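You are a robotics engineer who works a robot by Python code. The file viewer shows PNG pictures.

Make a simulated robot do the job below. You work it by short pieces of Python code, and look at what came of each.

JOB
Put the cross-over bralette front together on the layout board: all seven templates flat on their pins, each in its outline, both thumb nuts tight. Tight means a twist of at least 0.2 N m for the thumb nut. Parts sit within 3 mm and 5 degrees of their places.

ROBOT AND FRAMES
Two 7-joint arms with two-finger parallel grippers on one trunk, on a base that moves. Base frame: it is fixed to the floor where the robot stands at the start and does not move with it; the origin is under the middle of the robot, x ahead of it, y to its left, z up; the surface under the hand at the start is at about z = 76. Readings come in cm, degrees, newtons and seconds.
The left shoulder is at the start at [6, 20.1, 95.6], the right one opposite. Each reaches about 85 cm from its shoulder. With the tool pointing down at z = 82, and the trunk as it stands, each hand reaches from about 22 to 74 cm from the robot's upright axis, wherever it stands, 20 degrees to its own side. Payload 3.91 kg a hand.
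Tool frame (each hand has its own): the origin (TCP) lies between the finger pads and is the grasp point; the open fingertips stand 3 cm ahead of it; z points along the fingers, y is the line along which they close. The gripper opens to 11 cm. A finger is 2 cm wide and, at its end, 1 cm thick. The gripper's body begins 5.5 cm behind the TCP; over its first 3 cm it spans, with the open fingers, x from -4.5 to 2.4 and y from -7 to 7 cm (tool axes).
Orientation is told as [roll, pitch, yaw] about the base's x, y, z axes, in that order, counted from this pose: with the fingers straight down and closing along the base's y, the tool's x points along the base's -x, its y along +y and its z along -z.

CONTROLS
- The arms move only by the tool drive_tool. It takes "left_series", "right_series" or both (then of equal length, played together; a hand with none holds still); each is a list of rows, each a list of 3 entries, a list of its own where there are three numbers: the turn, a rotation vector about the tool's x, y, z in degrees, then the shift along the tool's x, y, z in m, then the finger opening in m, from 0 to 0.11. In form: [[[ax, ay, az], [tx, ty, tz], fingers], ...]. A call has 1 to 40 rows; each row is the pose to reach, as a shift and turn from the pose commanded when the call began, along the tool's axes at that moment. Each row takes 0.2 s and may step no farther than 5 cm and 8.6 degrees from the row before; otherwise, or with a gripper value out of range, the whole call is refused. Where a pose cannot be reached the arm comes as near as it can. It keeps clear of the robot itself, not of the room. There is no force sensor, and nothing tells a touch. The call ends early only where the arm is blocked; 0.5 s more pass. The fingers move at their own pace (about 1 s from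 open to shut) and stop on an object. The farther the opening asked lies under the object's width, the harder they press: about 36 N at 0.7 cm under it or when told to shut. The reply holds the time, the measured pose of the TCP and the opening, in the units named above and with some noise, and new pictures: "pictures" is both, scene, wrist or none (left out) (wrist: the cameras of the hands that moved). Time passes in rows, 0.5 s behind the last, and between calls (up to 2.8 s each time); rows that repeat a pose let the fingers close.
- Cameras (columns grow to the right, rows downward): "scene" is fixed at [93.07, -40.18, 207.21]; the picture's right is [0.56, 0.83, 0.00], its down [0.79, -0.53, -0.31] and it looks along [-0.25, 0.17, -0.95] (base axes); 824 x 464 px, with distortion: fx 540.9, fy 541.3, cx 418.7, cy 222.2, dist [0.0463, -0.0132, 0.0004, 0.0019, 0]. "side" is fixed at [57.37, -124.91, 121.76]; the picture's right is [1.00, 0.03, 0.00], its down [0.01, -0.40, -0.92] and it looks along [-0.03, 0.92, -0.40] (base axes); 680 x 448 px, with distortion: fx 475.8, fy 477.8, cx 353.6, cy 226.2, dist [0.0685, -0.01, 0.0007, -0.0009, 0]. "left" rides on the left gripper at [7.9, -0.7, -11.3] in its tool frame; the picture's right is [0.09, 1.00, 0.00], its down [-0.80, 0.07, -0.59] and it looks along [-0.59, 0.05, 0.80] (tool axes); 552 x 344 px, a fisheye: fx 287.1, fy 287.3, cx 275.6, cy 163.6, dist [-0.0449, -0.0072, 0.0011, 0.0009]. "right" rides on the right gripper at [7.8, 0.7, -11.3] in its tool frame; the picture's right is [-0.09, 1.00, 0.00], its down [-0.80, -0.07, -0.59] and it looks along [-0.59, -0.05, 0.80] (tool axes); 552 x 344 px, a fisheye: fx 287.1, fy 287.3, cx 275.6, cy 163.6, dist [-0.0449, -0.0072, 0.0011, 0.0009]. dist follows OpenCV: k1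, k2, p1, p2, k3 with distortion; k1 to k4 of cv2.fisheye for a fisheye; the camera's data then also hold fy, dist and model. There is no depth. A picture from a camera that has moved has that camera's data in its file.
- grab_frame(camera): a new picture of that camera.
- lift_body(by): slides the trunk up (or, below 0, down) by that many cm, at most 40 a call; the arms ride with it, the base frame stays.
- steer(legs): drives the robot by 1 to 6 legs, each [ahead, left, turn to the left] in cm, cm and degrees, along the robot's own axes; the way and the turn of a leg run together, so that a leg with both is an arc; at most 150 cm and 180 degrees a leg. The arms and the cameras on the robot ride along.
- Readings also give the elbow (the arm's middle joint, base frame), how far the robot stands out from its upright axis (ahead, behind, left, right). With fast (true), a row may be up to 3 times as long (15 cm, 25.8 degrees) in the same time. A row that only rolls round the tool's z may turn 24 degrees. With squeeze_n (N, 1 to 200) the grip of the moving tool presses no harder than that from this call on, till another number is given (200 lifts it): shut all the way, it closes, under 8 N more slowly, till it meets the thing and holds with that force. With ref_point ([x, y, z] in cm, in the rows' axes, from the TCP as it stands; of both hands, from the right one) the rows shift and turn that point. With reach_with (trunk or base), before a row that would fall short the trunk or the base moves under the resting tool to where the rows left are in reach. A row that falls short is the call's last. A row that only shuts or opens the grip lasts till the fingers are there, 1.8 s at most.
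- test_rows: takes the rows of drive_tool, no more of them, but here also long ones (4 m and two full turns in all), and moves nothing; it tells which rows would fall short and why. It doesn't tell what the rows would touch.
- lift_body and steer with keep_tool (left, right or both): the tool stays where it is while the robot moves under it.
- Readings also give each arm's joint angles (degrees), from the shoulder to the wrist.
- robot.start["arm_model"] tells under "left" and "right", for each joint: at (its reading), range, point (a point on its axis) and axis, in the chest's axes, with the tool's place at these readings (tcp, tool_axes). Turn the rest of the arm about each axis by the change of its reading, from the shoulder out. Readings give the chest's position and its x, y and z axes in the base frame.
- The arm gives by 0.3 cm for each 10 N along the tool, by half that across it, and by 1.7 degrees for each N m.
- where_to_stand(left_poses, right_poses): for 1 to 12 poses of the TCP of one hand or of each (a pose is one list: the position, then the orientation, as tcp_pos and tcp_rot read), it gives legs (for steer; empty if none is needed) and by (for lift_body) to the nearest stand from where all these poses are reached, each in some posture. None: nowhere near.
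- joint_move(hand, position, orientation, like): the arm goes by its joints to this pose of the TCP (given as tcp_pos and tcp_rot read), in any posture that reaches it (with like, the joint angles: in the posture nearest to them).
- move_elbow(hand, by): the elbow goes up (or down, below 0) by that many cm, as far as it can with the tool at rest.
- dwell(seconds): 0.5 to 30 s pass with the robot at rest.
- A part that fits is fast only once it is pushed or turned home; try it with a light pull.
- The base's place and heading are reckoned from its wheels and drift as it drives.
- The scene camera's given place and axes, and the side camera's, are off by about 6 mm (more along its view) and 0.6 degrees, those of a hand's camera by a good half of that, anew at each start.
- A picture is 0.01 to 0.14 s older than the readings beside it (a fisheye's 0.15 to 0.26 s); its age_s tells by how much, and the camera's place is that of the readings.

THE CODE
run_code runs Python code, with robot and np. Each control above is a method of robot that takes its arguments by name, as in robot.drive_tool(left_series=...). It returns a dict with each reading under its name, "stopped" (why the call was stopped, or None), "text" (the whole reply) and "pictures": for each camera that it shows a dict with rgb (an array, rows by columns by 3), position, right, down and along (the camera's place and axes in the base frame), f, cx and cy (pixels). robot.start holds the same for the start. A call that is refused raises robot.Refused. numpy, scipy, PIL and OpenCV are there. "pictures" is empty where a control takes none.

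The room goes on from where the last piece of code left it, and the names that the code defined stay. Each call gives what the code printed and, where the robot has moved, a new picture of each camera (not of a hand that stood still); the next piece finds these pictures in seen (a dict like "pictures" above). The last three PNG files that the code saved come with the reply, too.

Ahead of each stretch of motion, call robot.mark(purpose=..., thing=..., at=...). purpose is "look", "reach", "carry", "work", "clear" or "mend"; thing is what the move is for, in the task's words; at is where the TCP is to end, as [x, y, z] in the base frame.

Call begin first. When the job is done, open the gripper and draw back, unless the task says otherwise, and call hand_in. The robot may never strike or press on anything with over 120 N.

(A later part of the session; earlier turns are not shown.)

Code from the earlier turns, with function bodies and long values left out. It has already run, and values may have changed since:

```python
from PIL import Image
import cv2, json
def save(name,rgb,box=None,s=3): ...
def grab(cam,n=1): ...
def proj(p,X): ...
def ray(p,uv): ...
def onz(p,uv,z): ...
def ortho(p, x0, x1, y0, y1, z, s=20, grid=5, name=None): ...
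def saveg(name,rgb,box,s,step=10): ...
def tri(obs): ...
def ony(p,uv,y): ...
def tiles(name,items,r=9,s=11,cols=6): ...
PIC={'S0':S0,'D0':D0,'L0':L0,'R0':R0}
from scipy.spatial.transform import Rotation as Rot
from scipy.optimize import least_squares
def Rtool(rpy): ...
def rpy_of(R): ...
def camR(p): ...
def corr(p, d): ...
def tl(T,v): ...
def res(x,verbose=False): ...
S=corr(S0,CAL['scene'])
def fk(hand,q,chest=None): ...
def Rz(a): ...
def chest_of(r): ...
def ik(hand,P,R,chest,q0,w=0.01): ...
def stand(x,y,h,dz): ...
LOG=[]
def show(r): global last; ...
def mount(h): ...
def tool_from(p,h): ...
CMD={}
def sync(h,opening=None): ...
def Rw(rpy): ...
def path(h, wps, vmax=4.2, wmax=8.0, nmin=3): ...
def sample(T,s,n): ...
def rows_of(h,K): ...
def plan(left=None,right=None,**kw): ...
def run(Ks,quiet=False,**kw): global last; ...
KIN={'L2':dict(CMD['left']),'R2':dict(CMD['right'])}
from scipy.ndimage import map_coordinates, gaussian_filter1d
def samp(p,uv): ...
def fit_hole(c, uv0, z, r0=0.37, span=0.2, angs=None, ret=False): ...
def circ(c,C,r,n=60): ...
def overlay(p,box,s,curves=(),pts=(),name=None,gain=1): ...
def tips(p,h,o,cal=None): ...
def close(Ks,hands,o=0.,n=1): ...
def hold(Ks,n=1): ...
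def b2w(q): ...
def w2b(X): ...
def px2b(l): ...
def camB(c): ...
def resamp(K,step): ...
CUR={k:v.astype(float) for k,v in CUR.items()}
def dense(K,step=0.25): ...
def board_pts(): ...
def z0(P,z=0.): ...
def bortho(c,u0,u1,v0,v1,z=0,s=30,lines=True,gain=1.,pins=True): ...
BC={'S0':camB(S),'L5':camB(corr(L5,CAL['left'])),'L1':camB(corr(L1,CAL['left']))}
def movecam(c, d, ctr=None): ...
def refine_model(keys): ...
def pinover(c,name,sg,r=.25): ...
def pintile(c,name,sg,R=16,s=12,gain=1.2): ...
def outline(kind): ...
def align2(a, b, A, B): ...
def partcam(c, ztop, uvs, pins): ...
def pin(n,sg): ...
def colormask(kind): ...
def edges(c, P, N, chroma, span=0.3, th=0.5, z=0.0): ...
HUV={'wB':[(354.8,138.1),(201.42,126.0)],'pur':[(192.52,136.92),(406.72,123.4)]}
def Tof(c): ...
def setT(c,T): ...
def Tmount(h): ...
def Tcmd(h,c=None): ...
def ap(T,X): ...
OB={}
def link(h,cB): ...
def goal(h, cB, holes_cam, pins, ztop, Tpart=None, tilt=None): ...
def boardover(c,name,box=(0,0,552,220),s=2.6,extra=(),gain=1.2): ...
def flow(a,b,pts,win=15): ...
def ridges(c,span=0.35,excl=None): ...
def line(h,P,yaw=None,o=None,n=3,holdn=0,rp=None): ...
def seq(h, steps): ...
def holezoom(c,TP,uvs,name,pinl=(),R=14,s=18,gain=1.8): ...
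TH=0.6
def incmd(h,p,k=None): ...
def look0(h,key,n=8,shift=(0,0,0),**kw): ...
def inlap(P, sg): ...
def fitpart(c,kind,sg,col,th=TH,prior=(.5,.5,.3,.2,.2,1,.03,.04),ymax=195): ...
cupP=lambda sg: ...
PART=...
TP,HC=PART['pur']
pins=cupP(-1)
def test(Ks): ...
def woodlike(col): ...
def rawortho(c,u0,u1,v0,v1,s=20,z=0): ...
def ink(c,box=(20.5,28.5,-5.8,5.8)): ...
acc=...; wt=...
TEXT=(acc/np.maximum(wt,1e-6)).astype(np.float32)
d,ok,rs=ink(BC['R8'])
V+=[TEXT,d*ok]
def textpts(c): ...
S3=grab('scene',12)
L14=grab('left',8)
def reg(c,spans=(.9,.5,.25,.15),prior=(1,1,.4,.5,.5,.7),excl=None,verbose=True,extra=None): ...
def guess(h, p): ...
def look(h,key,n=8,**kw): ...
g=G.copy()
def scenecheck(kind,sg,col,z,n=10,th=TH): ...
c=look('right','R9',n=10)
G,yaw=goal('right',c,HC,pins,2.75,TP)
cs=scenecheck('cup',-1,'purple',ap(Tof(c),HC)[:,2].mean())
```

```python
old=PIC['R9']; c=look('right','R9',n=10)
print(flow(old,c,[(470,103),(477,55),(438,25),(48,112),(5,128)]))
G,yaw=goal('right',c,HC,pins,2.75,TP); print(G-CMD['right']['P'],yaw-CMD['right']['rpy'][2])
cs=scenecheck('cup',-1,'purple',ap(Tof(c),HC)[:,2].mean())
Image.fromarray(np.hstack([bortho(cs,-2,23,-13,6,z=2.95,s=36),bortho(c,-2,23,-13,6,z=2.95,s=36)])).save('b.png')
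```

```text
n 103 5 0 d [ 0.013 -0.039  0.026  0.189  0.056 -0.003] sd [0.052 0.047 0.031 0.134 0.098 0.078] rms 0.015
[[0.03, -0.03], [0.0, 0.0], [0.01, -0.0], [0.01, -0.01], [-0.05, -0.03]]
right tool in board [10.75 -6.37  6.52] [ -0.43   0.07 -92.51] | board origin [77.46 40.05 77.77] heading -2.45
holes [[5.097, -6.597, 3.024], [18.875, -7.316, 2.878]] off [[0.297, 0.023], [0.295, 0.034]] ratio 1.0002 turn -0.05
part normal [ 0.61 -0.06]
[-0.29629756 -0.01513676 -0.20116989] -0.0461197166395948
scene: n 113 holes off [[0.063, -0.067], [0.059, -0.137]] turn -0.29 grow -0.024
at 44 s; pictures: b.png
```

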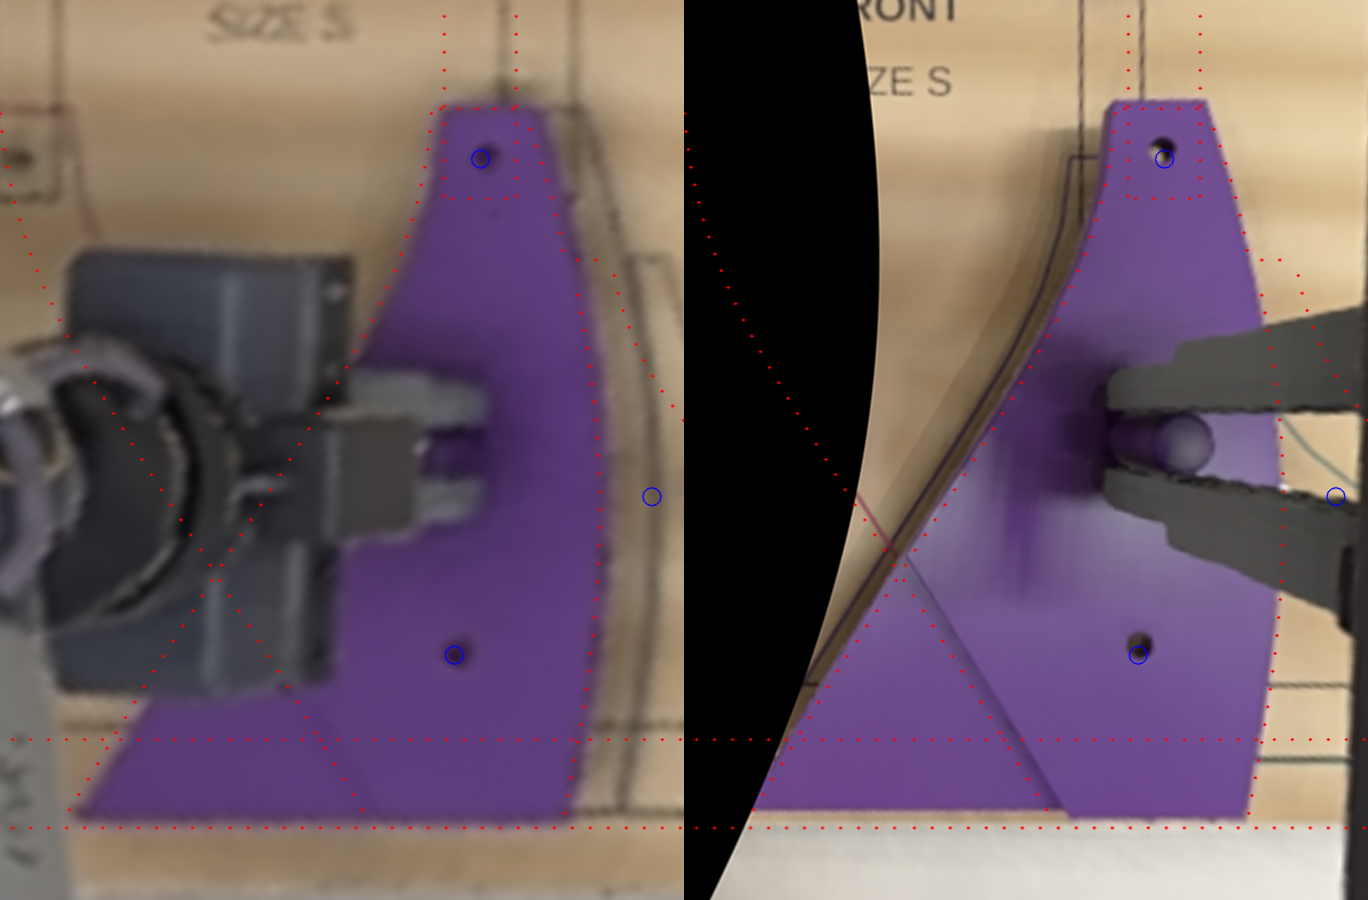

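```python
def rest(s=0.5):
    global last; last=robot.dwell(seconds=s); LOG.append(last)
rest(); print(last['time'],last['right_tcp_pos'],last['right_tcp_rot'])
c=look('right','R9',n=10)
G,yaw=goal('right',c,HC,pins,2.75,TP); print(G-CMD['right']['P'],yaw-CMD['right']['rpy'][2])
cs=scenecheck('cup',-1,'purple',ap(Tof(c),HC)[:,2].mean())
```

```text
44.7 [88.06, 32.65, 84.08] [-0.3, -0.2, -95.2]
n 97 5 0 d [-0.139 -0.109 -0.028  0.145  0.145 -0.505] sd [0.057 0.05  0.032 0.139 0.1   0.091] rms 0.015
right tool in board [10.51 -6.45  6.47] [ -0.44  -0.07 -93.01] | board origin [77.64 40.02 77.82] heading -1.95
holes [[4.854, -6.626, 2.98], [18.625, -7.467, 2.831]] off [[0.054, -0.006], [0.045, -0.117]] ratio 1.0002 turn 0.46
part normal [0.62 0.07]
[-0.05259823  0.05354042 -0.1555937 ] 0.4602686401187981
scene: n 112 holes off [[-0.02, -0.103], [-0.028, -0.229]] turn -0.52 grow -0.019
at 45 s; pictures: scene, side
```

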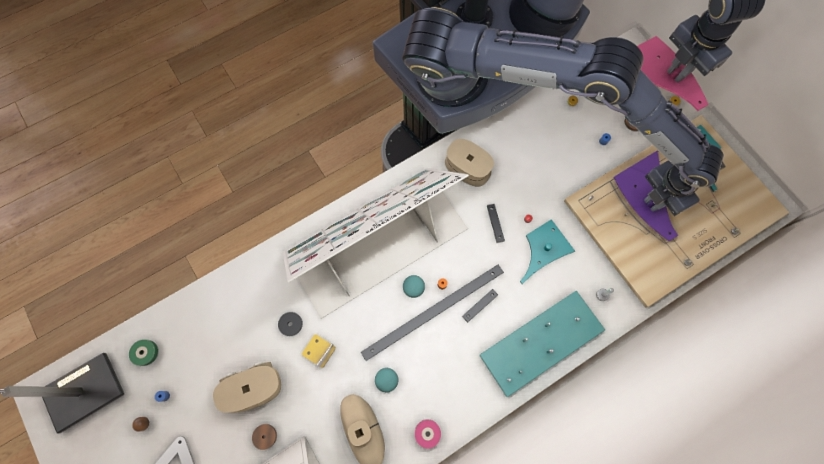

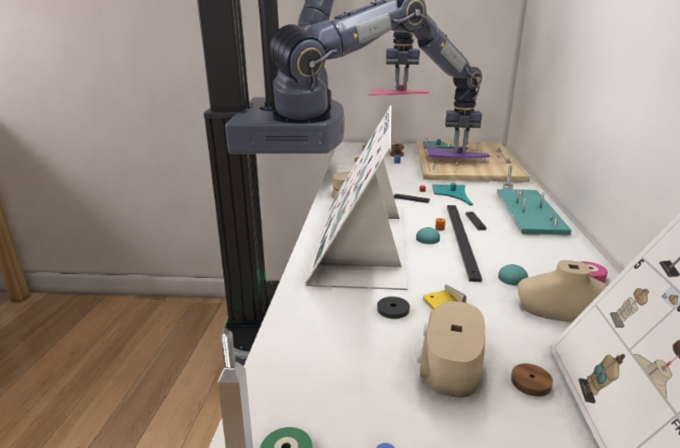

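```python
p=CMD['right']['P'].copy(); g0=p+[-0.02,0.085,0]; y=CMD['right']['rpy'][2]+0.45
r=run(seq('right',[(g0,y,None,2),(g0-[0,0,1.0],y,None,3),(g0-[0,0,1.0],y,None,2)]))
c=look('right','R10',n=10)
G,yaw=goal('right',c,HC,pins,TH,TP); print(G-CMD['right']['P'],yaw-CMD['right']['rpy'][2])
cs=scenecheck('cup',-1,'purple',ap(Tof(c),HC)[:,2].mean())
holezoom(c,TP,HUV['pur'],'b.png',[('low',-1),('apex',-1)],gain=1.3)
```

```text
rows 7 stopped None t 46.2 chest [32.24, 20.46, 113.65]
right cmd [87.9  33.31 83.29] [  0.     0.   -94.51] | cam [87.82 32.5  83.19] [ -0.37  -0.2  -94.73] | read [87.99, 32.79, 83.22] [-0.3, -0.2, -94.7] open 1.47 
   q [-32.1, 85.6, -17.7, 50.7, 0.4, 54.2, 127.8] elbow [66.61, 18.69, 122.13]
n 147 5 0 d [-0.046 -0.264  0.135  0.552  0.174  0.316] sd [0.056 0.031 0.017 0.092 0.101 0.083] rms 0.034
right tool in board [10.45 -6.52  5.54] [ -0.53   0.35 -92.24] | board origin [77.72 40.23 77.76] heading -2.26
holes [[4.792, -6.749, 2.047], [18.573, -7.404, 1.874]] off [[-0.008, -0.129], [-0.007, -0.054]] ratio 1.0002 turn -0.31
part normal [ 0.7  -0.34]
[ 0.01405428  0.09805043 -1.36037113] -0.3107304310227761
scene: n 69 holes off [[0.021, -0.126], [0.022, -0.115]] turn 0.05 grow 0.008
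at 46 s; pictures: scene, right, side, b.png
```

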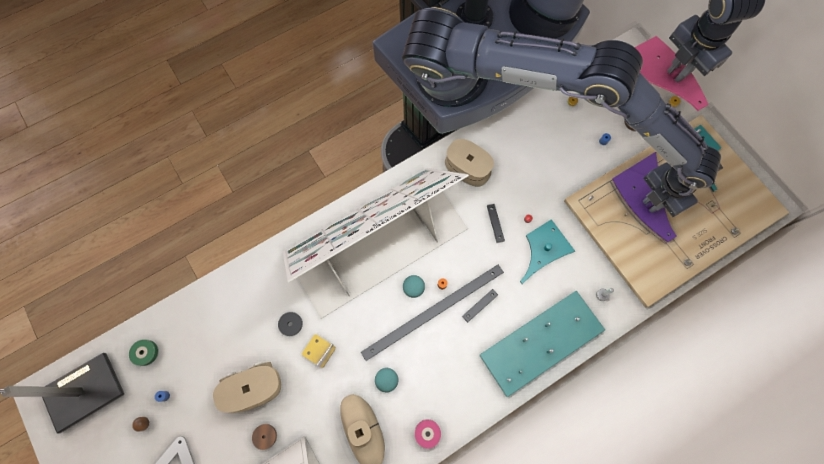

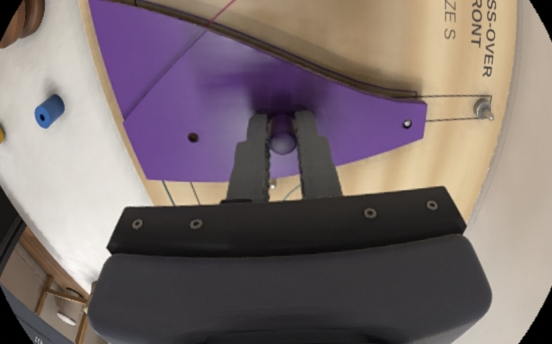

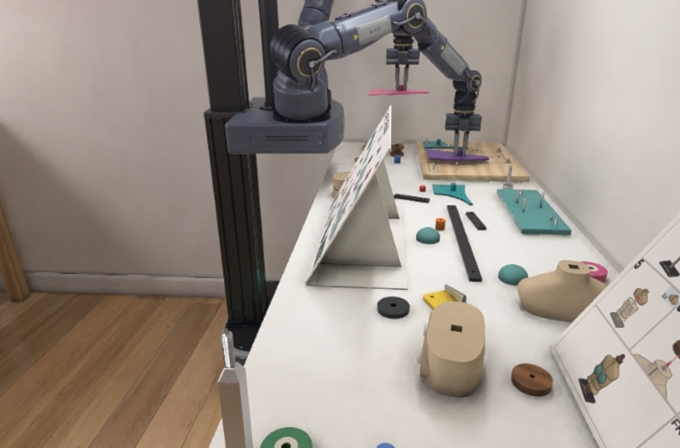

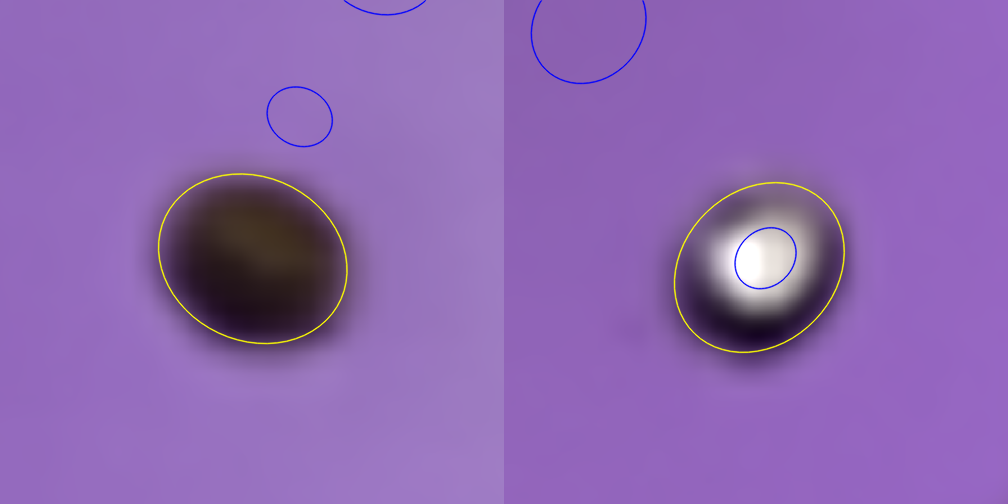

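```python
p=CMD['right']['P'].copy(); g0=p+[0,0.10,-.05]; y=CMD['right']['rpy'][2]-0.2
r=run(seq('right',[(g0,y,None,1),(g0-[0,0,1.35],y,None,4),(g0-[0,0,1.35],y,None,1)]))
c=look('right','R11',n=8)
G,yaw=goal('right',c,HC,pins,TH,TP); print(G-CMD['right']['P'],yaw-CMD['right']['rpy'][2])
holezoom(c,TP,HUV['pur'],'b.png',[('low',-1),('apex',-1)],gain=1.3,R=20,s=14)
```

```text
rows 6 stopped None t 47.6 chest [32.22, 20.44, 113.66]
right cmd [87.9  33.41 81.89] [  0.     0.   -94.71] | cam [87.78 32.54 81.87] [ -0.02   0.19 -94.72] | read [88.02, 32.91, 81.92] [-0.1, 0.3, -94.9] open 1.47 
   q [-31.7, 87.1, -17.7, 50.1, 0.6, 52.8, 127.8] elbow [66.51, 18.88, 121.21]
n 149 6 0 d [ 0.032 -0.009  0.179  0.284  0.293  0.121] sd [0.049 0.029 0.015 0.091 0.091 0.081] rms 0.025
right tool in board [10.43 -6.37  4.28] [ -0.37   0.52 -92.33] | board origin [77.74 40.21 77.61] heading -2.38
holes [[4.788, -6.585, 0.772], [18.569, -7.259, 0.64]] off [[-0.012, 0.035], [-0.011, 0.091]] ratio 1.0002 turn -0.23
part normal [ 0.53 -0.51]
[ 0.01142837 -0.05856942 -0.10605471] -0.23054853454974022
at 48 s; pictures: scene, right, side, b.png
```

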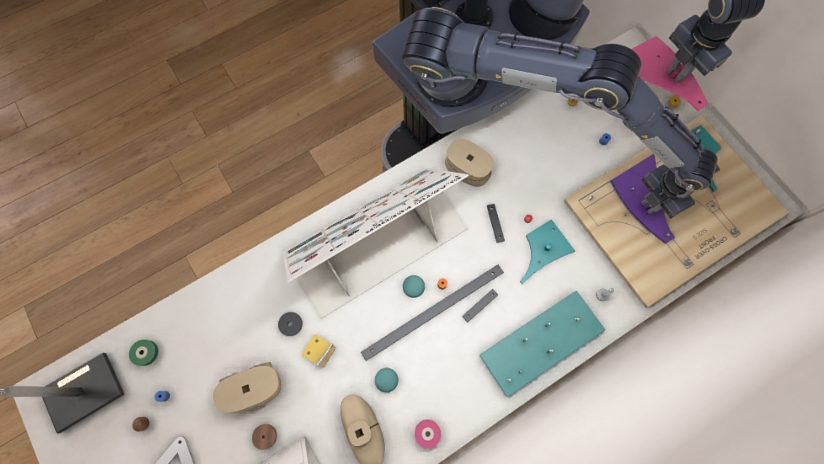

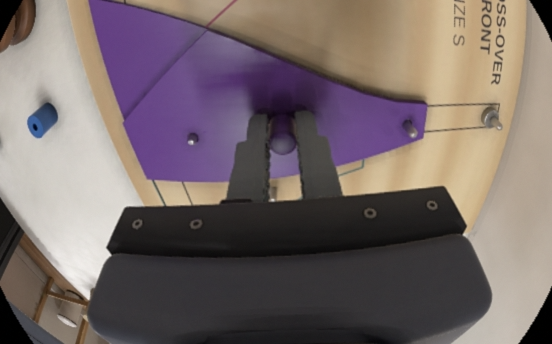

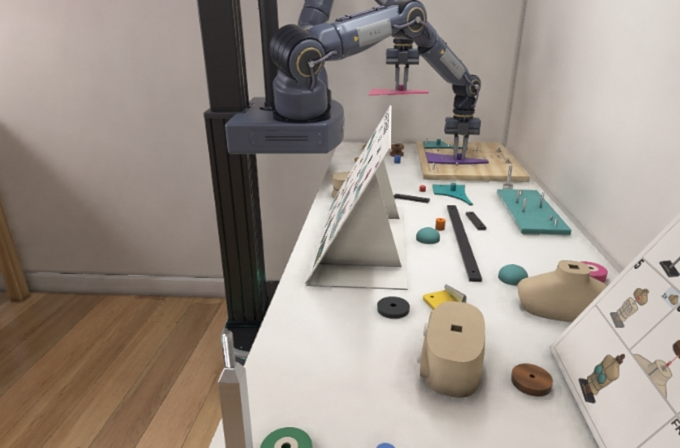

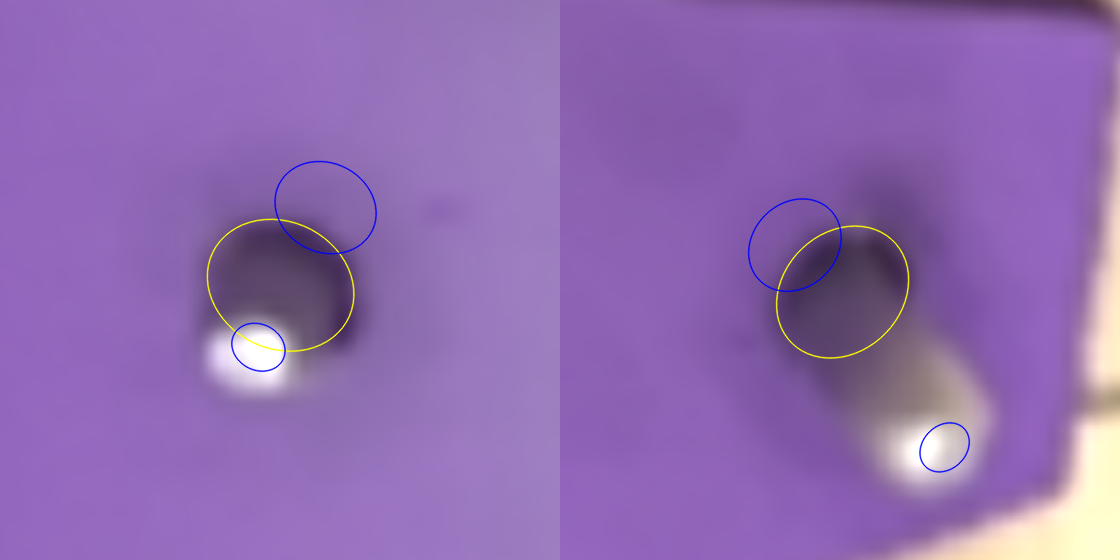

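```python
p=CMD['right']['P'].copy()
robot.mark(purpose='clear',thing='purple cup template',at=[float(v) for v in p+[0,0,4]])
r=run({'right':np.r_[p,CMD['right']['rpy'],3.6][None]})
def w2c(h,X): return ap(OB[h],w2b(X))
knA=np.array([81.55,6.62,76.5])+0.31*np.array([.87,.49,0])+0.42*np.array([.49,-.87,0])
print(knA, onz(S,[(547.7,246.7)],78.5))
gA=w2c('right',np.r_[knA[:2],85.6]); print(gA)
TP,HC=PART['pink']; pins=cupP(1)
G,yaw=goal('left',BC['L13'],HC,pins,3.2,TP); print(G,yaw)
KR=plan(right=[(p+[0,-.2,3.5],-93,3.7),((85,21,89.5),-35,4),(gA,29.5,4.2)],wmax=8.3)['right']
T_,s_,n_=path('left',[((84,G[1]+.3,91),yaw-1,0),(G,yaw,0)]); n=len(KR); print(n,n_)
KL=np.vstack([np.r_[CMD['left']['P'],CMD['left']['rpy'],0][None].repeat(n-13,0),sample(T_,s_,13)])
Ks=hold({'left':KL,'right':KR},2)
robot.mark(purpose='carry',thing='pink cup template (left hand); right hand reaches for the right wing template',at=[float(v) for v in G-[0,0,2.6]])
if test(Ks):
    r=run(Ks)
    c=look('left','L15',n=10)
    print([fit_hole(setT(c,TP),uv,0)[0].round(2) for uv in HUV['pink']])
    G,yaw=goal('left',c,HC,pins,2.8,TP); print(G-CMD['left']['P'],yaw-CMD['left']['rpy'][2])
    cs=scenecheck('cup',1,'pink',ap(Tof(c),HC)[:,2].mean())
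    boardover(c,'a.png')
```

```text
rows 1 stopped None t 48.4 chest [32.23, 20.46, 113.64]
right cmd [87.9  33.41 81.89] [  0.     0.   -94.71] | cam [87.78 32.67 81.84] [ -0.45  -0.22 -94.87] | read [87.92, 32.78, 81.68] [-0.4, -0.1, -94.9] open 3.57 
   q [-31.7, 87.5, -17.8, 49.6, 0.6, 53.4, 128.0] elbow [66.95, 18.98, 121.5]
[82.0255  6.4065 76.5   ] [[82.20991047  6.03907534 78.5       ]]
[81.93999958  7.01872479 85.41353561]
left tool in board [-9.83  6.71 24.2 ] [ -0.1   -0.17 -89.21] | board origin [77.86 40.58 77.8 ] heading -2.29
holes [[-15.517, 6.943, 20.887], [-1.744, 7.204, 20.893]] off [[-20.317, 0.323], [-20.324, -0.146]] ratio 1.0017 turn 1.95
part normal [-0.03  0.05]
[88.62294634 46.72857275 84.30996529] -89.55489045654892
19 10
test: every row is in reach
rows 21 stopped None t 53.3 chest [32.41, 20.5, 113.61]
left cmd [88.62 46.73 84.31] [  0.     0.   -89.55] | cam [88.81 46.12 84.26] [ -0.41  -0.05 -89.57] | read [88.71, 46.07, 84.38] [-0.4, 0.2, -89.6] open 1.47 
   q [11.1, 65.2, 11.9, 70.7, -41.6, 50.7, -71.2] elbow [65.84, 53.46, 124.87]
right cmd [81.94  7.02 85.41] [ 0.   0.  29.5] | cam [81.92  6.21 85.26] [ 0.19  0.24 29.24] | read [82.01, 6.49, 85.33] [0.2, 0.5, 29.2] open 4.19 
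   q [2.9, 55.2, 3.4, 96.2, -41.3, 36.0, 9.4] elbow [67.8, -5.09, 131.3]
n 54 7 0 d [ 0.166  0.089 -0.006  0.104  0.074 -0.032] sd [0.086 0.057 0.041 0.142 0.145 0.182] rms 0.016
[array([177.36, 115.88]), array([401.3 , 135.54])]
left tool in board [10.65  6.69  6.49] [ -0.48   0.18 -87.29] | board origin [77.71 40.47 77.82] heading -2.26
holes [[4.936, 6.752, 3.215], [18.693, 7.473, 3.13]] off [[0.136, 0.132], [0.113, 0.123]] ratio 1.0017 turn 0.03
part normal [ 0.37 -0.29]
[-0.12937305 -0.12310606 -0.37236083] 0.030995669992023522
scene: n 46 holes off [[0.29, 0.295], [0.303, -0.031]] turn -1.35 grow 0.096
at 53 s; pictures: scene, right, left, side, a.png
```

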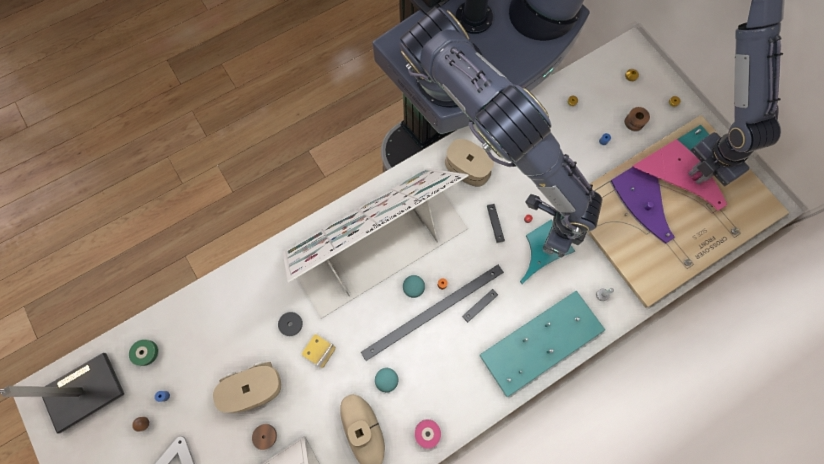

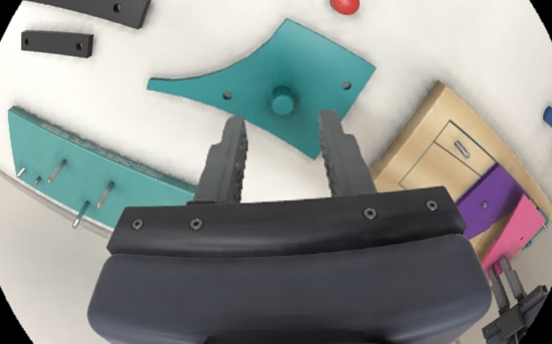

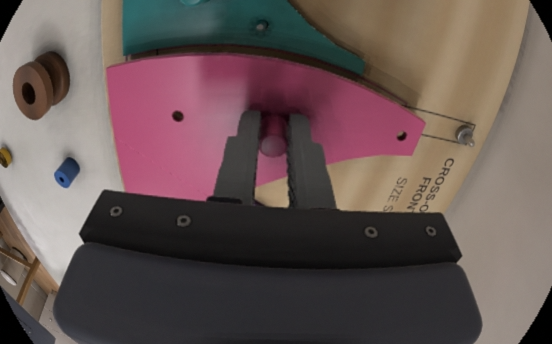

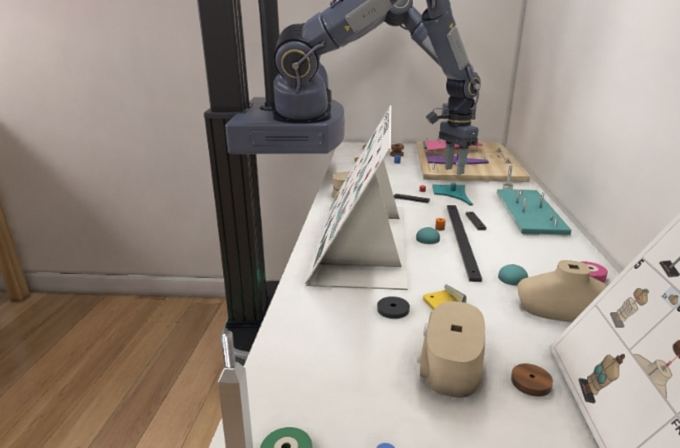

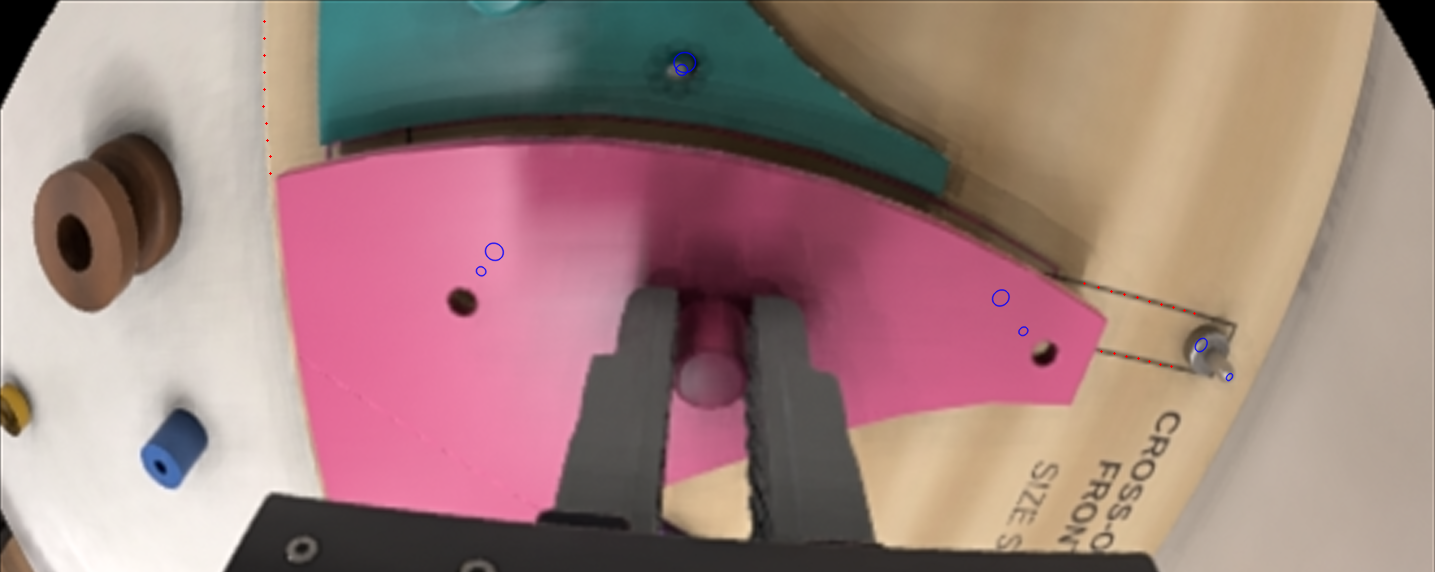

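```python
def pedges(c,P,N,col,ztop,th,span,faceok=True):
    face=((c['position'][:2]-P)*N).sum(1)>0; zz=np.where(face,ztop-th,ztop)
    uv0=proj(c,np.c_[P,zz]); px=.1/np.linalg.norm(proj(c,np.c_[P+.1*N,zz])-uv0,axis=1); H,W=c['rgb'].shape[:2]
    ok=(uv0[:,0]>4)&(uv0[:,0]<W-5)&(uv0[:,1]>4)&(uv0[:,1]<H-5)
    if not faceok: ok&=~face
    idx=np.where(ok)[0]; t=np.linspace(-1,1,61)[None]*(span+np.maximum(.1,1.8*px[idx]))[:,None]
    C=samp(c,proj(c,np.concatenate([P[idx,None]+N[idx,None]*t[...,None],np.repeat(zz[idx,None,None],61,1)],-1))); out=[]
    cls={'teal':lambda q:(q[1]>q[0]*1.35)&(q[2]>q[0]*1.3),'purple':lambda q:(q[2]>q[1]*1.35)&(q[2]>q[0]*1.08)&(q[0]>q[1]*1.1),'pink':lambda q:(q[0]>q[1]*1.45)&(q[2]>q[1]*1.12)&(q[0]>q[2]*1.15),
         'grey':lambda q:(q.max()-q.min()<.16*q.max()+3)&(q.max()<150)}
    for j,i in enumerate(idx):
        a,b=C[j,:5].mean(0),C[j,-5:].mean(0)
        if not cls[col](a) or cls[col](b) or (col!='grey' and cls['grey'](b) and b.max()<110): continue
        d=b-a; L=np.linalg.norm(d)
        if L<25: continue
        f=(C[j]-a)@d/L**2; dg=np.maximum(np.gradient(gaussian_filter1d(f,1)),0); k=np.argmax(dg)
        if k<7 or k>53: continue
        w=np.maximum(dg[k-7:k+8]-.4*dg[k],0); o=w@t[j,k-7:k+8]/w.sum()
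        out.append((*P[i],zz[i],*N[i],*proj(c,[*(P[i]+o*N[i]),zz[i]]),np.hypot(px[i]*.45,.035)*(1.6 if face[i] else 1),o))
    return np.array(out).reshape(-1,9)
def shape(kind,sg,x=(0,0,0)):
    P,N,I=outline(kind); P=P*[1,sg];N=N*[1,sg]
    if kind=='cup': k=~inlap(P,sg); P,N=P[k],N[k]
    ctr=P.mean(0); R=Rz(x[2])[:2,:2]; return (P-ctr)@R.T+ctr+np.array(x[:2]),N@R.T,ctr
def locate(cams,kind,sg,col,z,x0=(0,0,0),faceok=True,th=TH):
    x=np.array(x0,float)
    for sp in (.4,.25,.2):
        P,N,ctr=shape(kind,sg,x); E=np.vstack([pedges(c,P,N,col,z,th,sp,faceok) for c in cams]); Q=E[:,:2]-ctr
        A=np.c_[E[:,3:5],np.radians(Q[:,0]*E[:,4]-Q[:,1]*E[:,3]),np.ones(len(E))]
        s=least_squares(lambda d:np.r_[(A@d-E[:,8])/E[:,7],d[3]/.01],np.zeros(4),loss='soft_l1'); x+=s.x[:3]
    pp=np.array(cupP(sg) if kind=='cup' else (pin('stud',sg),pin('wing',sg)))
    print(kind,sg,'n',len(E),'x',x.round(3),'holes off',((pp-ctr)@Rz(x[2])[:2,:2].T+ctr+x[:2]-pp).round(3).tolist(),'grow',s.x[3].round(3),'sd',np.sqrt(np.diag(np.linalg.inv(s.jac.T@s.jac))).round(3)); return x
for cams in ([BC['L10']],[BC['L13']]): locate(cams,'wing',1,'teal',TH)
LAID={('wing',1,'teal'):locate([BC['L10'],BC['L13']],'wing',1,'teal',TH)}
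LAID['cup',-1,'purple']=locate([cs],'cup',-1,'purple',TH)
locate([cs],'cup',1,'pink',3.17)
def laid(only=None,box=None):
    def f(c,sp):
        out=[]
        for (kind,sg,col),x in LAID.items():
            if only and (kind,sg) not in only: continue
            P,N,_=shape(kind,sg,x); out.append(pedges(c,P,N,col,TH,TH,sp,False))
        return np.vstack(out)
    return f
c=look('left','L15',n=10,extra=laid([('wing',1)]))
G,yaw=goal('left',c,HC,pins,2.8,TP); print(G-CMD['left']['P'],yaw-CMD['left']['rpy'][2])
Image.fromarray(np.hstack([bortho(cs,-2,23,-6,13,z=3.17,s=36),bortho(c,-4,28,0,19,z=.6,s=36)[180:1080]])).save('b.png')
```

```text
wing 1 n 146 x [0.001 0.01  0.166] holes off [[-0.008, -0.004], [0.007, 0.019]] grow 0.035 sd [0.007 0.008 0.078 0.005]
wing 1 n 112 x [ 0.036 -0.064 -0.199] holes off [[0.047, -0.046], [0.03, -0.074]] grow 0.119 sd [0.023 0.013 0.137 0.011]
wing 1 n 256 x [ 0.021 -0.033  0.232] holes off [[0.008, -0.053], [0.028, -0.02]] grow 0.062 sd [0.007 0.008 0.072 0.005]
cup -1 n 154 x [0.026 0.002 0.231] holes off [[0.024, -0.02], [0.026, 0.035]] grow 0.024 sd [0.022 0.017 0.171 0.012]
cup 1 n 119 x [ 0.162  0.065 -1.044] holes off [[0.151, 0.166], [0.162, -0.086]] grow -0.025 sd [0.023 0.021 0.172 0.015]
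n 52 7 73 d [ 0.015 -0.048 -0.066  0.033  0.01   0.084] sd [0.068 0.039 0.031 0.137 0.138 0.055] rms 0.023
left tool in board [10.68  6.65  6.42] [ -0.42   0.11 -87.21] | board origin [77.68 40.52 77.89] heading -2.34
holes [[4.965, 6.699, 3.138], [18.72, 7.44, 3.067]] off [[0.165, 0.079], [0.14, 0.09]] ratio 1.0017 turn -0.05
part normal [ 0.31 -0.22]
[-0.15635079 -0.07725307 -0.30263506] -0.05197247472324307
at 53 s; pictures: b.png
```

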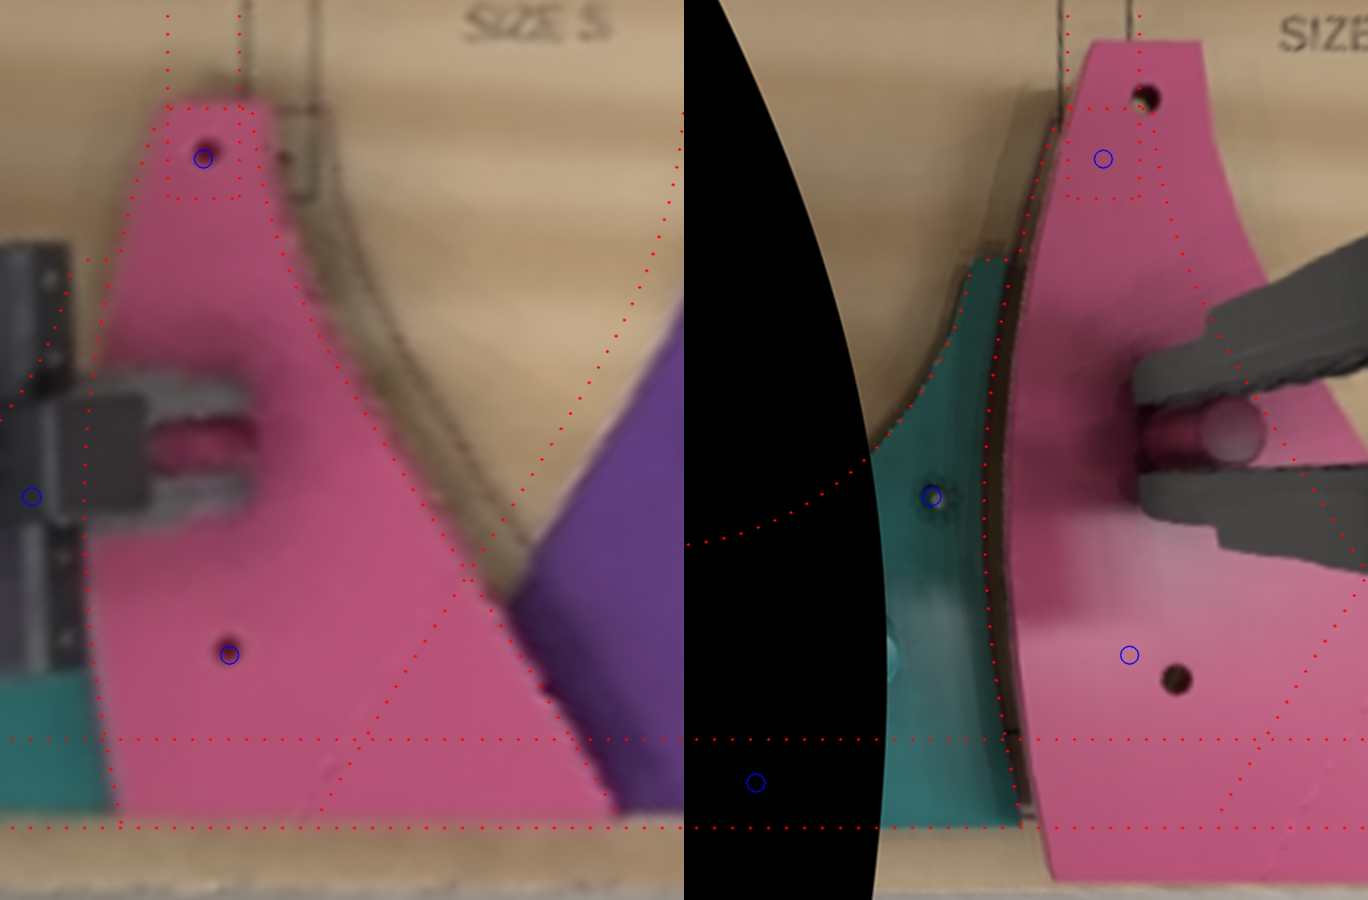

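```python
R12=grab('right',8); PIC['R12']=R12; KIN['R12']=dict(CMD['right'])
cr=incmd('right',R12)
hs=[fit_hole(cr,uv,76.4)[0] for uv in ((346.5,85),(227.5,95.5))]; X=onz(cr,hs,76.4); d=np.linalg.norm(X[0]-X[1]); Hc=(cr['position'][2]-76.4)*9.32/d; zt=cr['position'][2]-Hc
print(hs,X,d,'plate top at',zt, np.degrees(np.arctan2(*(X[1]-X[0])[1::-1])))
kn=onz(cr,[(283,103.3)],zt+2.05)[0]; print('knob',kn,CMD['right'])
overlay(R12,(210,60,360,130),9,[circ(cr,kn,.75),circ(cr,kn-[0,0,2.05],.75)],name='a.png',gain=1.2);
```

```text
[array([346.16314349,  85.03573729]), array([226.88503102,  95.08716654])] [[79.37308353 11.54922178 76.4       ]
 [84.05532398  3.48907295 76.4       ]] 9.321447031771662 plate top at 76.40319911514676 -59.8471645926776
knob [82.11789246  7.36452247 78.45319912] {'P': array([81.93999958,  7.01872479, 85.41353561]), 'rpy': array([ 0. ,  0. , 29.5]), 'o': np.float64(4.200000000000001)}
at 53 s; pictures: a.png
```

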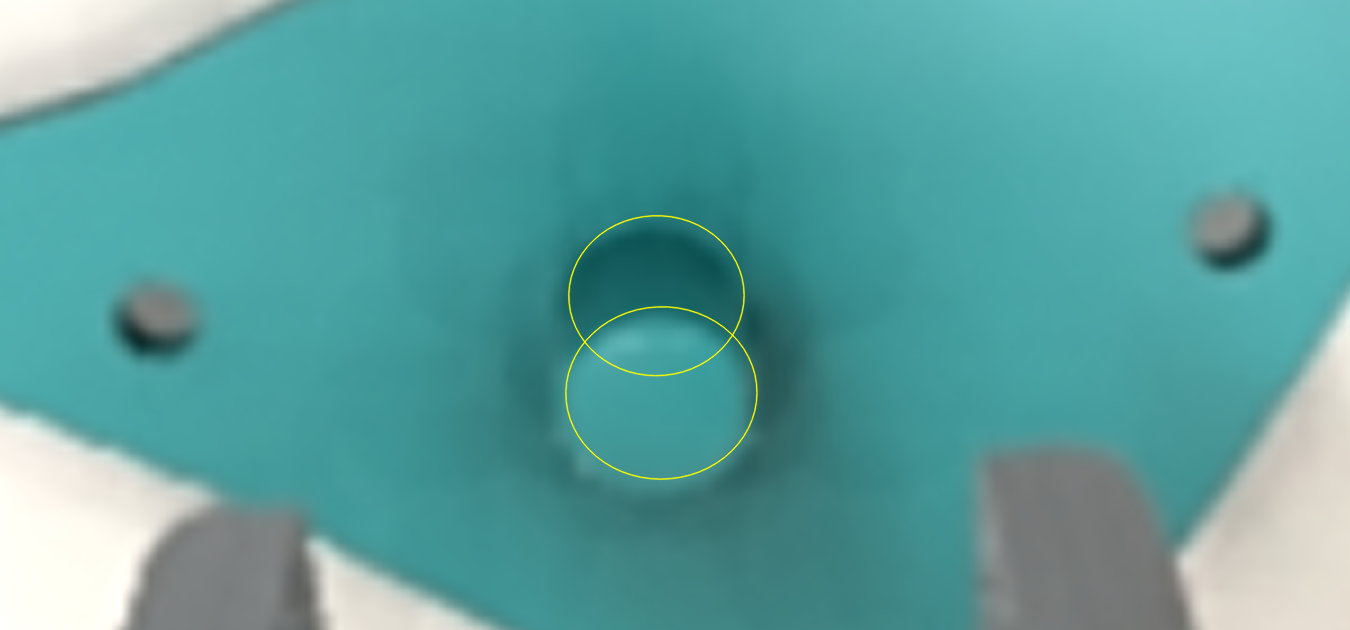

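```python
kn=onz(cr,[(282.2,104.6)],zt+2.05)[0]; gr=np.r_[kn[:2],zt+3.45]; print(gr)
p=CMD['left']['P'].copy(); g0=p+[-0.15,-0.07,-.15]; y=CMD['left']['rpy'][2]
KR=close(hold(plan(right=[(gr,30.1,3.2)],vmax=2.5)),('right',))['right']; n=len(KR)
KL=seq('left',[(g0,y,None,2),(g0-[0,0,1.0],y,None,n-4),(g0-[0,0,1.0],y,None,2)])['left']
r=run({'left':KL,'right':KR}); rest()
c=look('left','L16',n=10,extra=laid([('wing',1)]))
G,yaw=goal('left',c,HC,pins,TH,TP); print(G-CMD['left']['P'],yaw-CMD['left']['rpy'][2])
holezoom(c,TP,HUV['pink'],'b.png',[('low',1),('apex',1)],gain=1.8)
R13=grab('right',10); PIC['R13']=R13; KIN['R13']=dict(CMD['right'])
```

```text
[82.23394035  7.35626957 79.85319912]
rows 8 stopped None t 55.8 chest [32.41, 20.51, 113.61]
left cmd [88.47 46.66 83.16] [  0.     0.   -89.55] | cam [88.56 45.95 83.13] [ -0.49   0.09 -89.7 ] | read [88.62, 46.02, 83.14] [-0.4, 0.1, -89.6] open 1.47 
   q [11.2, 66.5, 11.4, 70.5, -41.9, 49.6, -70.9] elbow [66.24, 53.54, 123.83]
right cmd [82.23  7.36 79.85] [ 0.   0.  30.1] | cam [82.15  6.59 79.88] [ 0.17  0.23 30.08] | read [82.17, 6.79, 79.7] [0.2, 0.2, 30.1] open 1.48 
   q [2.9, 63.5, 0.5, 92.5, -43.5, 30.5, 10.6] elbow [70.19, -3.52, 127.1]
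n 101 5 36 d [ 0.205  0.264  0.162  0.221  0.118 -1.108] sd [0.066 0.035 0.035 0.138 0.121 0.061] rms 0.05
left tool in board [10.56  6.86  5.4 ] [ -0.55   0.32 -88.32] | board origin [77.77 40.03 77.76] heading -1.24
holes [[4.84, 7.036, 2.133], [18.607, 7.512, 2.029]] off [[0.04, 0.416], [0.027, 0.162]] ratio 1.0018 turn 1.05
part normal [ 0.45 -0.43]
[-0.03191796 -0.3099207  -1.48083665] 1.0544872611614409
at 56 s; pictures: scene, right, left, side, b.png
```

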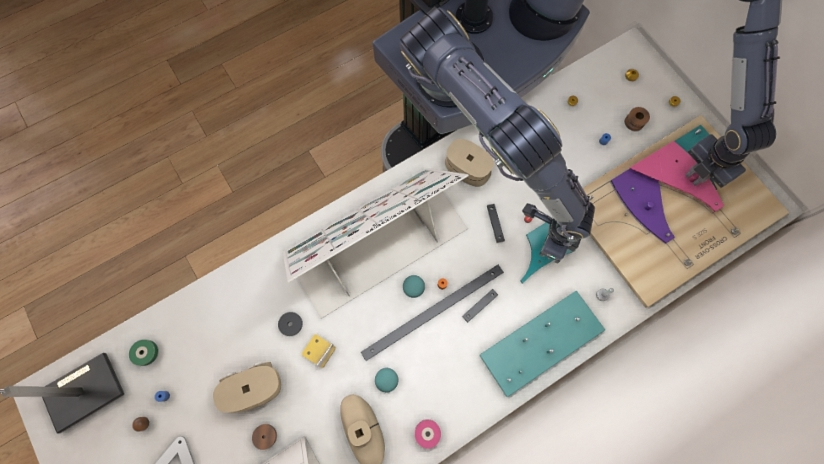

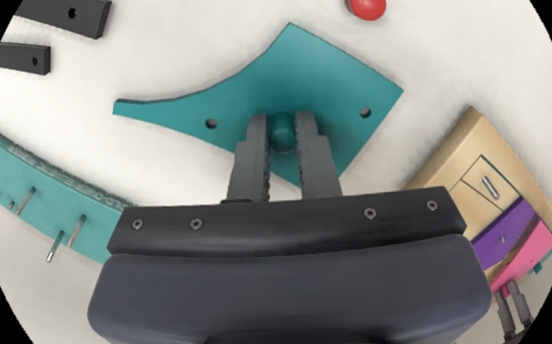

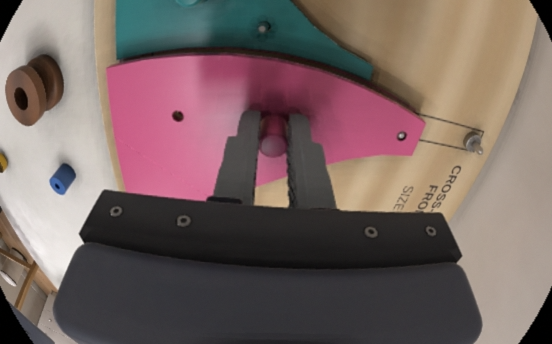

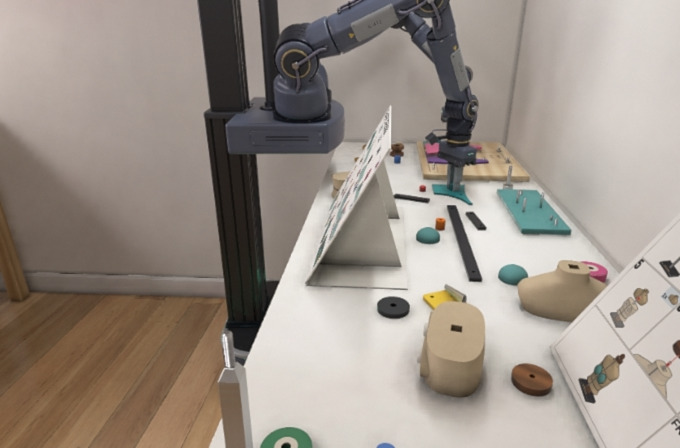

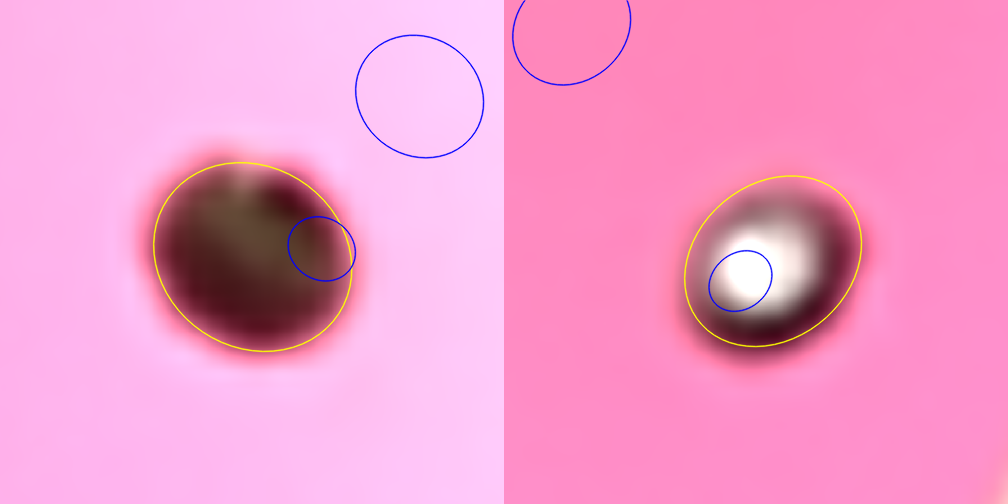

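```python
from matplotlib.path import Path as _P
```

```text
Traceback (most recent call last):
  File "code47", line 2, in <module>
    from matplotlib.path import Path as _P
ModuleNotFoundError: No module named 'matplotlib'
at 56 s; pictures: none, as the robot has not moved
```

```python
def poly(kind,sg):
    if kind=='wing':
        o=dense(CUR['outer'])[0]+[0,.09]; Q=np.vstack([[[0,o[0,1]],[0,19.5],[7.8,19.5]],dense(CUR['arm'])[0],[[15.78,10.95],[15.78,9.9]],o[::-1]])
    elif kind=='cup':
        o=dense(CUR['outer'])[0]-[0,.09]; Q=np.vstack([[[0,CUR['inner'][-1,1]],[0,o[0,1]]],o,dense(CUR['outer2'])[0],[[19.98,8.65],[19.98,6.05]],dense(CUR['inner'])[0]])
    elif kind=='band': Q=np.array([[0,-19.5],[0,19.5],[2.45,19.5],[2.45,-19.5]])
    elif kind=='strap': Q=np.array([[17.48,6.34],[17.48,8.34],[27.5,8.34],[27.5,6.34]])
    return Q*[1,sg]
def densify(Q,step=.3):
    out=[]
    for a,b in zip(Q,np.roll(Q,-1,0)):
        n=max(1,int(np.linalg.norm(b-a)/step)); out+=[a+(b-a)*i/n for i in range(n)]
    return np.array(out)
ON=[('wing',1,0,TH),('cup',-1,0,TH)]
def excl_for(c,held=None,grow=3):
    m=np.zeros(c['rgb'].shape[:2],np.uint8)
    def add(cam,Q,za,zb):
        for z in (za,(za+zb)/2,zb):
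            uv=proj(cam,z0(densify(Q),z)); cv2.fillPoly(m,[np.round(np.clip(uv,-3000,3000)).astype(np.int32)],1)
    for kind,sg,za,zb in ON: add(c,poly(kind,sg),za,zb)
    if held: kind,sg,T,th=held; add(setT(c,T),poly(kind,sg),0,-th)
    m=cv2.dilate(m,np.ones((2*grow+1,2*grow+1),np.uint8))
    def f(P,uv):
        u=np.clip(np.round(uv[:,0]).astype(int),0,m.shape[1]-1); v=np.clip(np.round(uv[:,1]).astype(int),0,m.shape[0]-1); return m[v,u]>0
    return f
def look(h,key,n=8,held=None,new=True,**kw):
    if new: PIC[key]=grab(h,n); KIN[key]=dict(CMD[h])
    g=guess(h,PIC[key]); BC[key]=reg(g,excl=excl_for(g,held),**{'spans':(.4,.2,.12),'prior':(.4,.4,.3,.17,.17,.5),**kw}); return BC[key]
keep=CMD['left']; CMD['left']=KIN['L15']; link('left',BC['L15']); CMD['left']=keep
c=look('left','L16',held=('cup',1,TP,TH),new=False,extra=laid([('wing',1)]),spans=(.25,.15,.12))
G,yaw=goal('left',c,HC,pins,TH,TP); print(G-CMD['left']['P'],yaw-CMD['left']['rpy'][2])
holezoom(c,TP,HUV['pink'],'b.png',[('low',1),('apex',1)],gain=1.3)
boardover(c,'a.png',extra=[(np.array([e[5:7],e[5:7]+.3]),(255,255,0)) for e in c['E']],gain=1.6)
cs=setT(grab('scene',10),Tof(BC['S0'])); locate([cs],'cup',1,'pink',2.05)
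Image.fromarray(bortho(cs,-2,23,-6,13,z=2.05,s=36)).save('c.png')
```

```text
left tool in board [10.68  6.65  6.42] [ -0.42   0.11 -87.21] | board origin [77.68 40.52 77.89] heading -2.34
n 100 6 70 d [ 0.005  0.03   0.047 -0.107  0.171  0.028] sd [0.069 0.034 0.032 0.133 0.123 0.059] rms 0.025
left tool in board [10.51  6.58  5.32] [ -0.62  -0.   -87.18] | board origin [77.7  40.52 77.84] heading -2.37
holes [[4.782, 6.623, 2.067], [18.537, 7.371, 1.947]] off [[-0.018, 0.003], [-0.043, 0.021]] ratio 1.0018 turn -0.08
part normal [ 0.5 -0.1]
[ 0.02971591 -0.01134078 -1.40666438] -0.07889757460499425
cup 1 n 113 x [-0.036  0.035 -0.591] holes off [[-0.043, 0.092], [-0.036, -0.05]] grow -0.064 sd [0.026 0.022 0.185 0.017]
at 56 s; pictures: b.png, a.png, c.png
```

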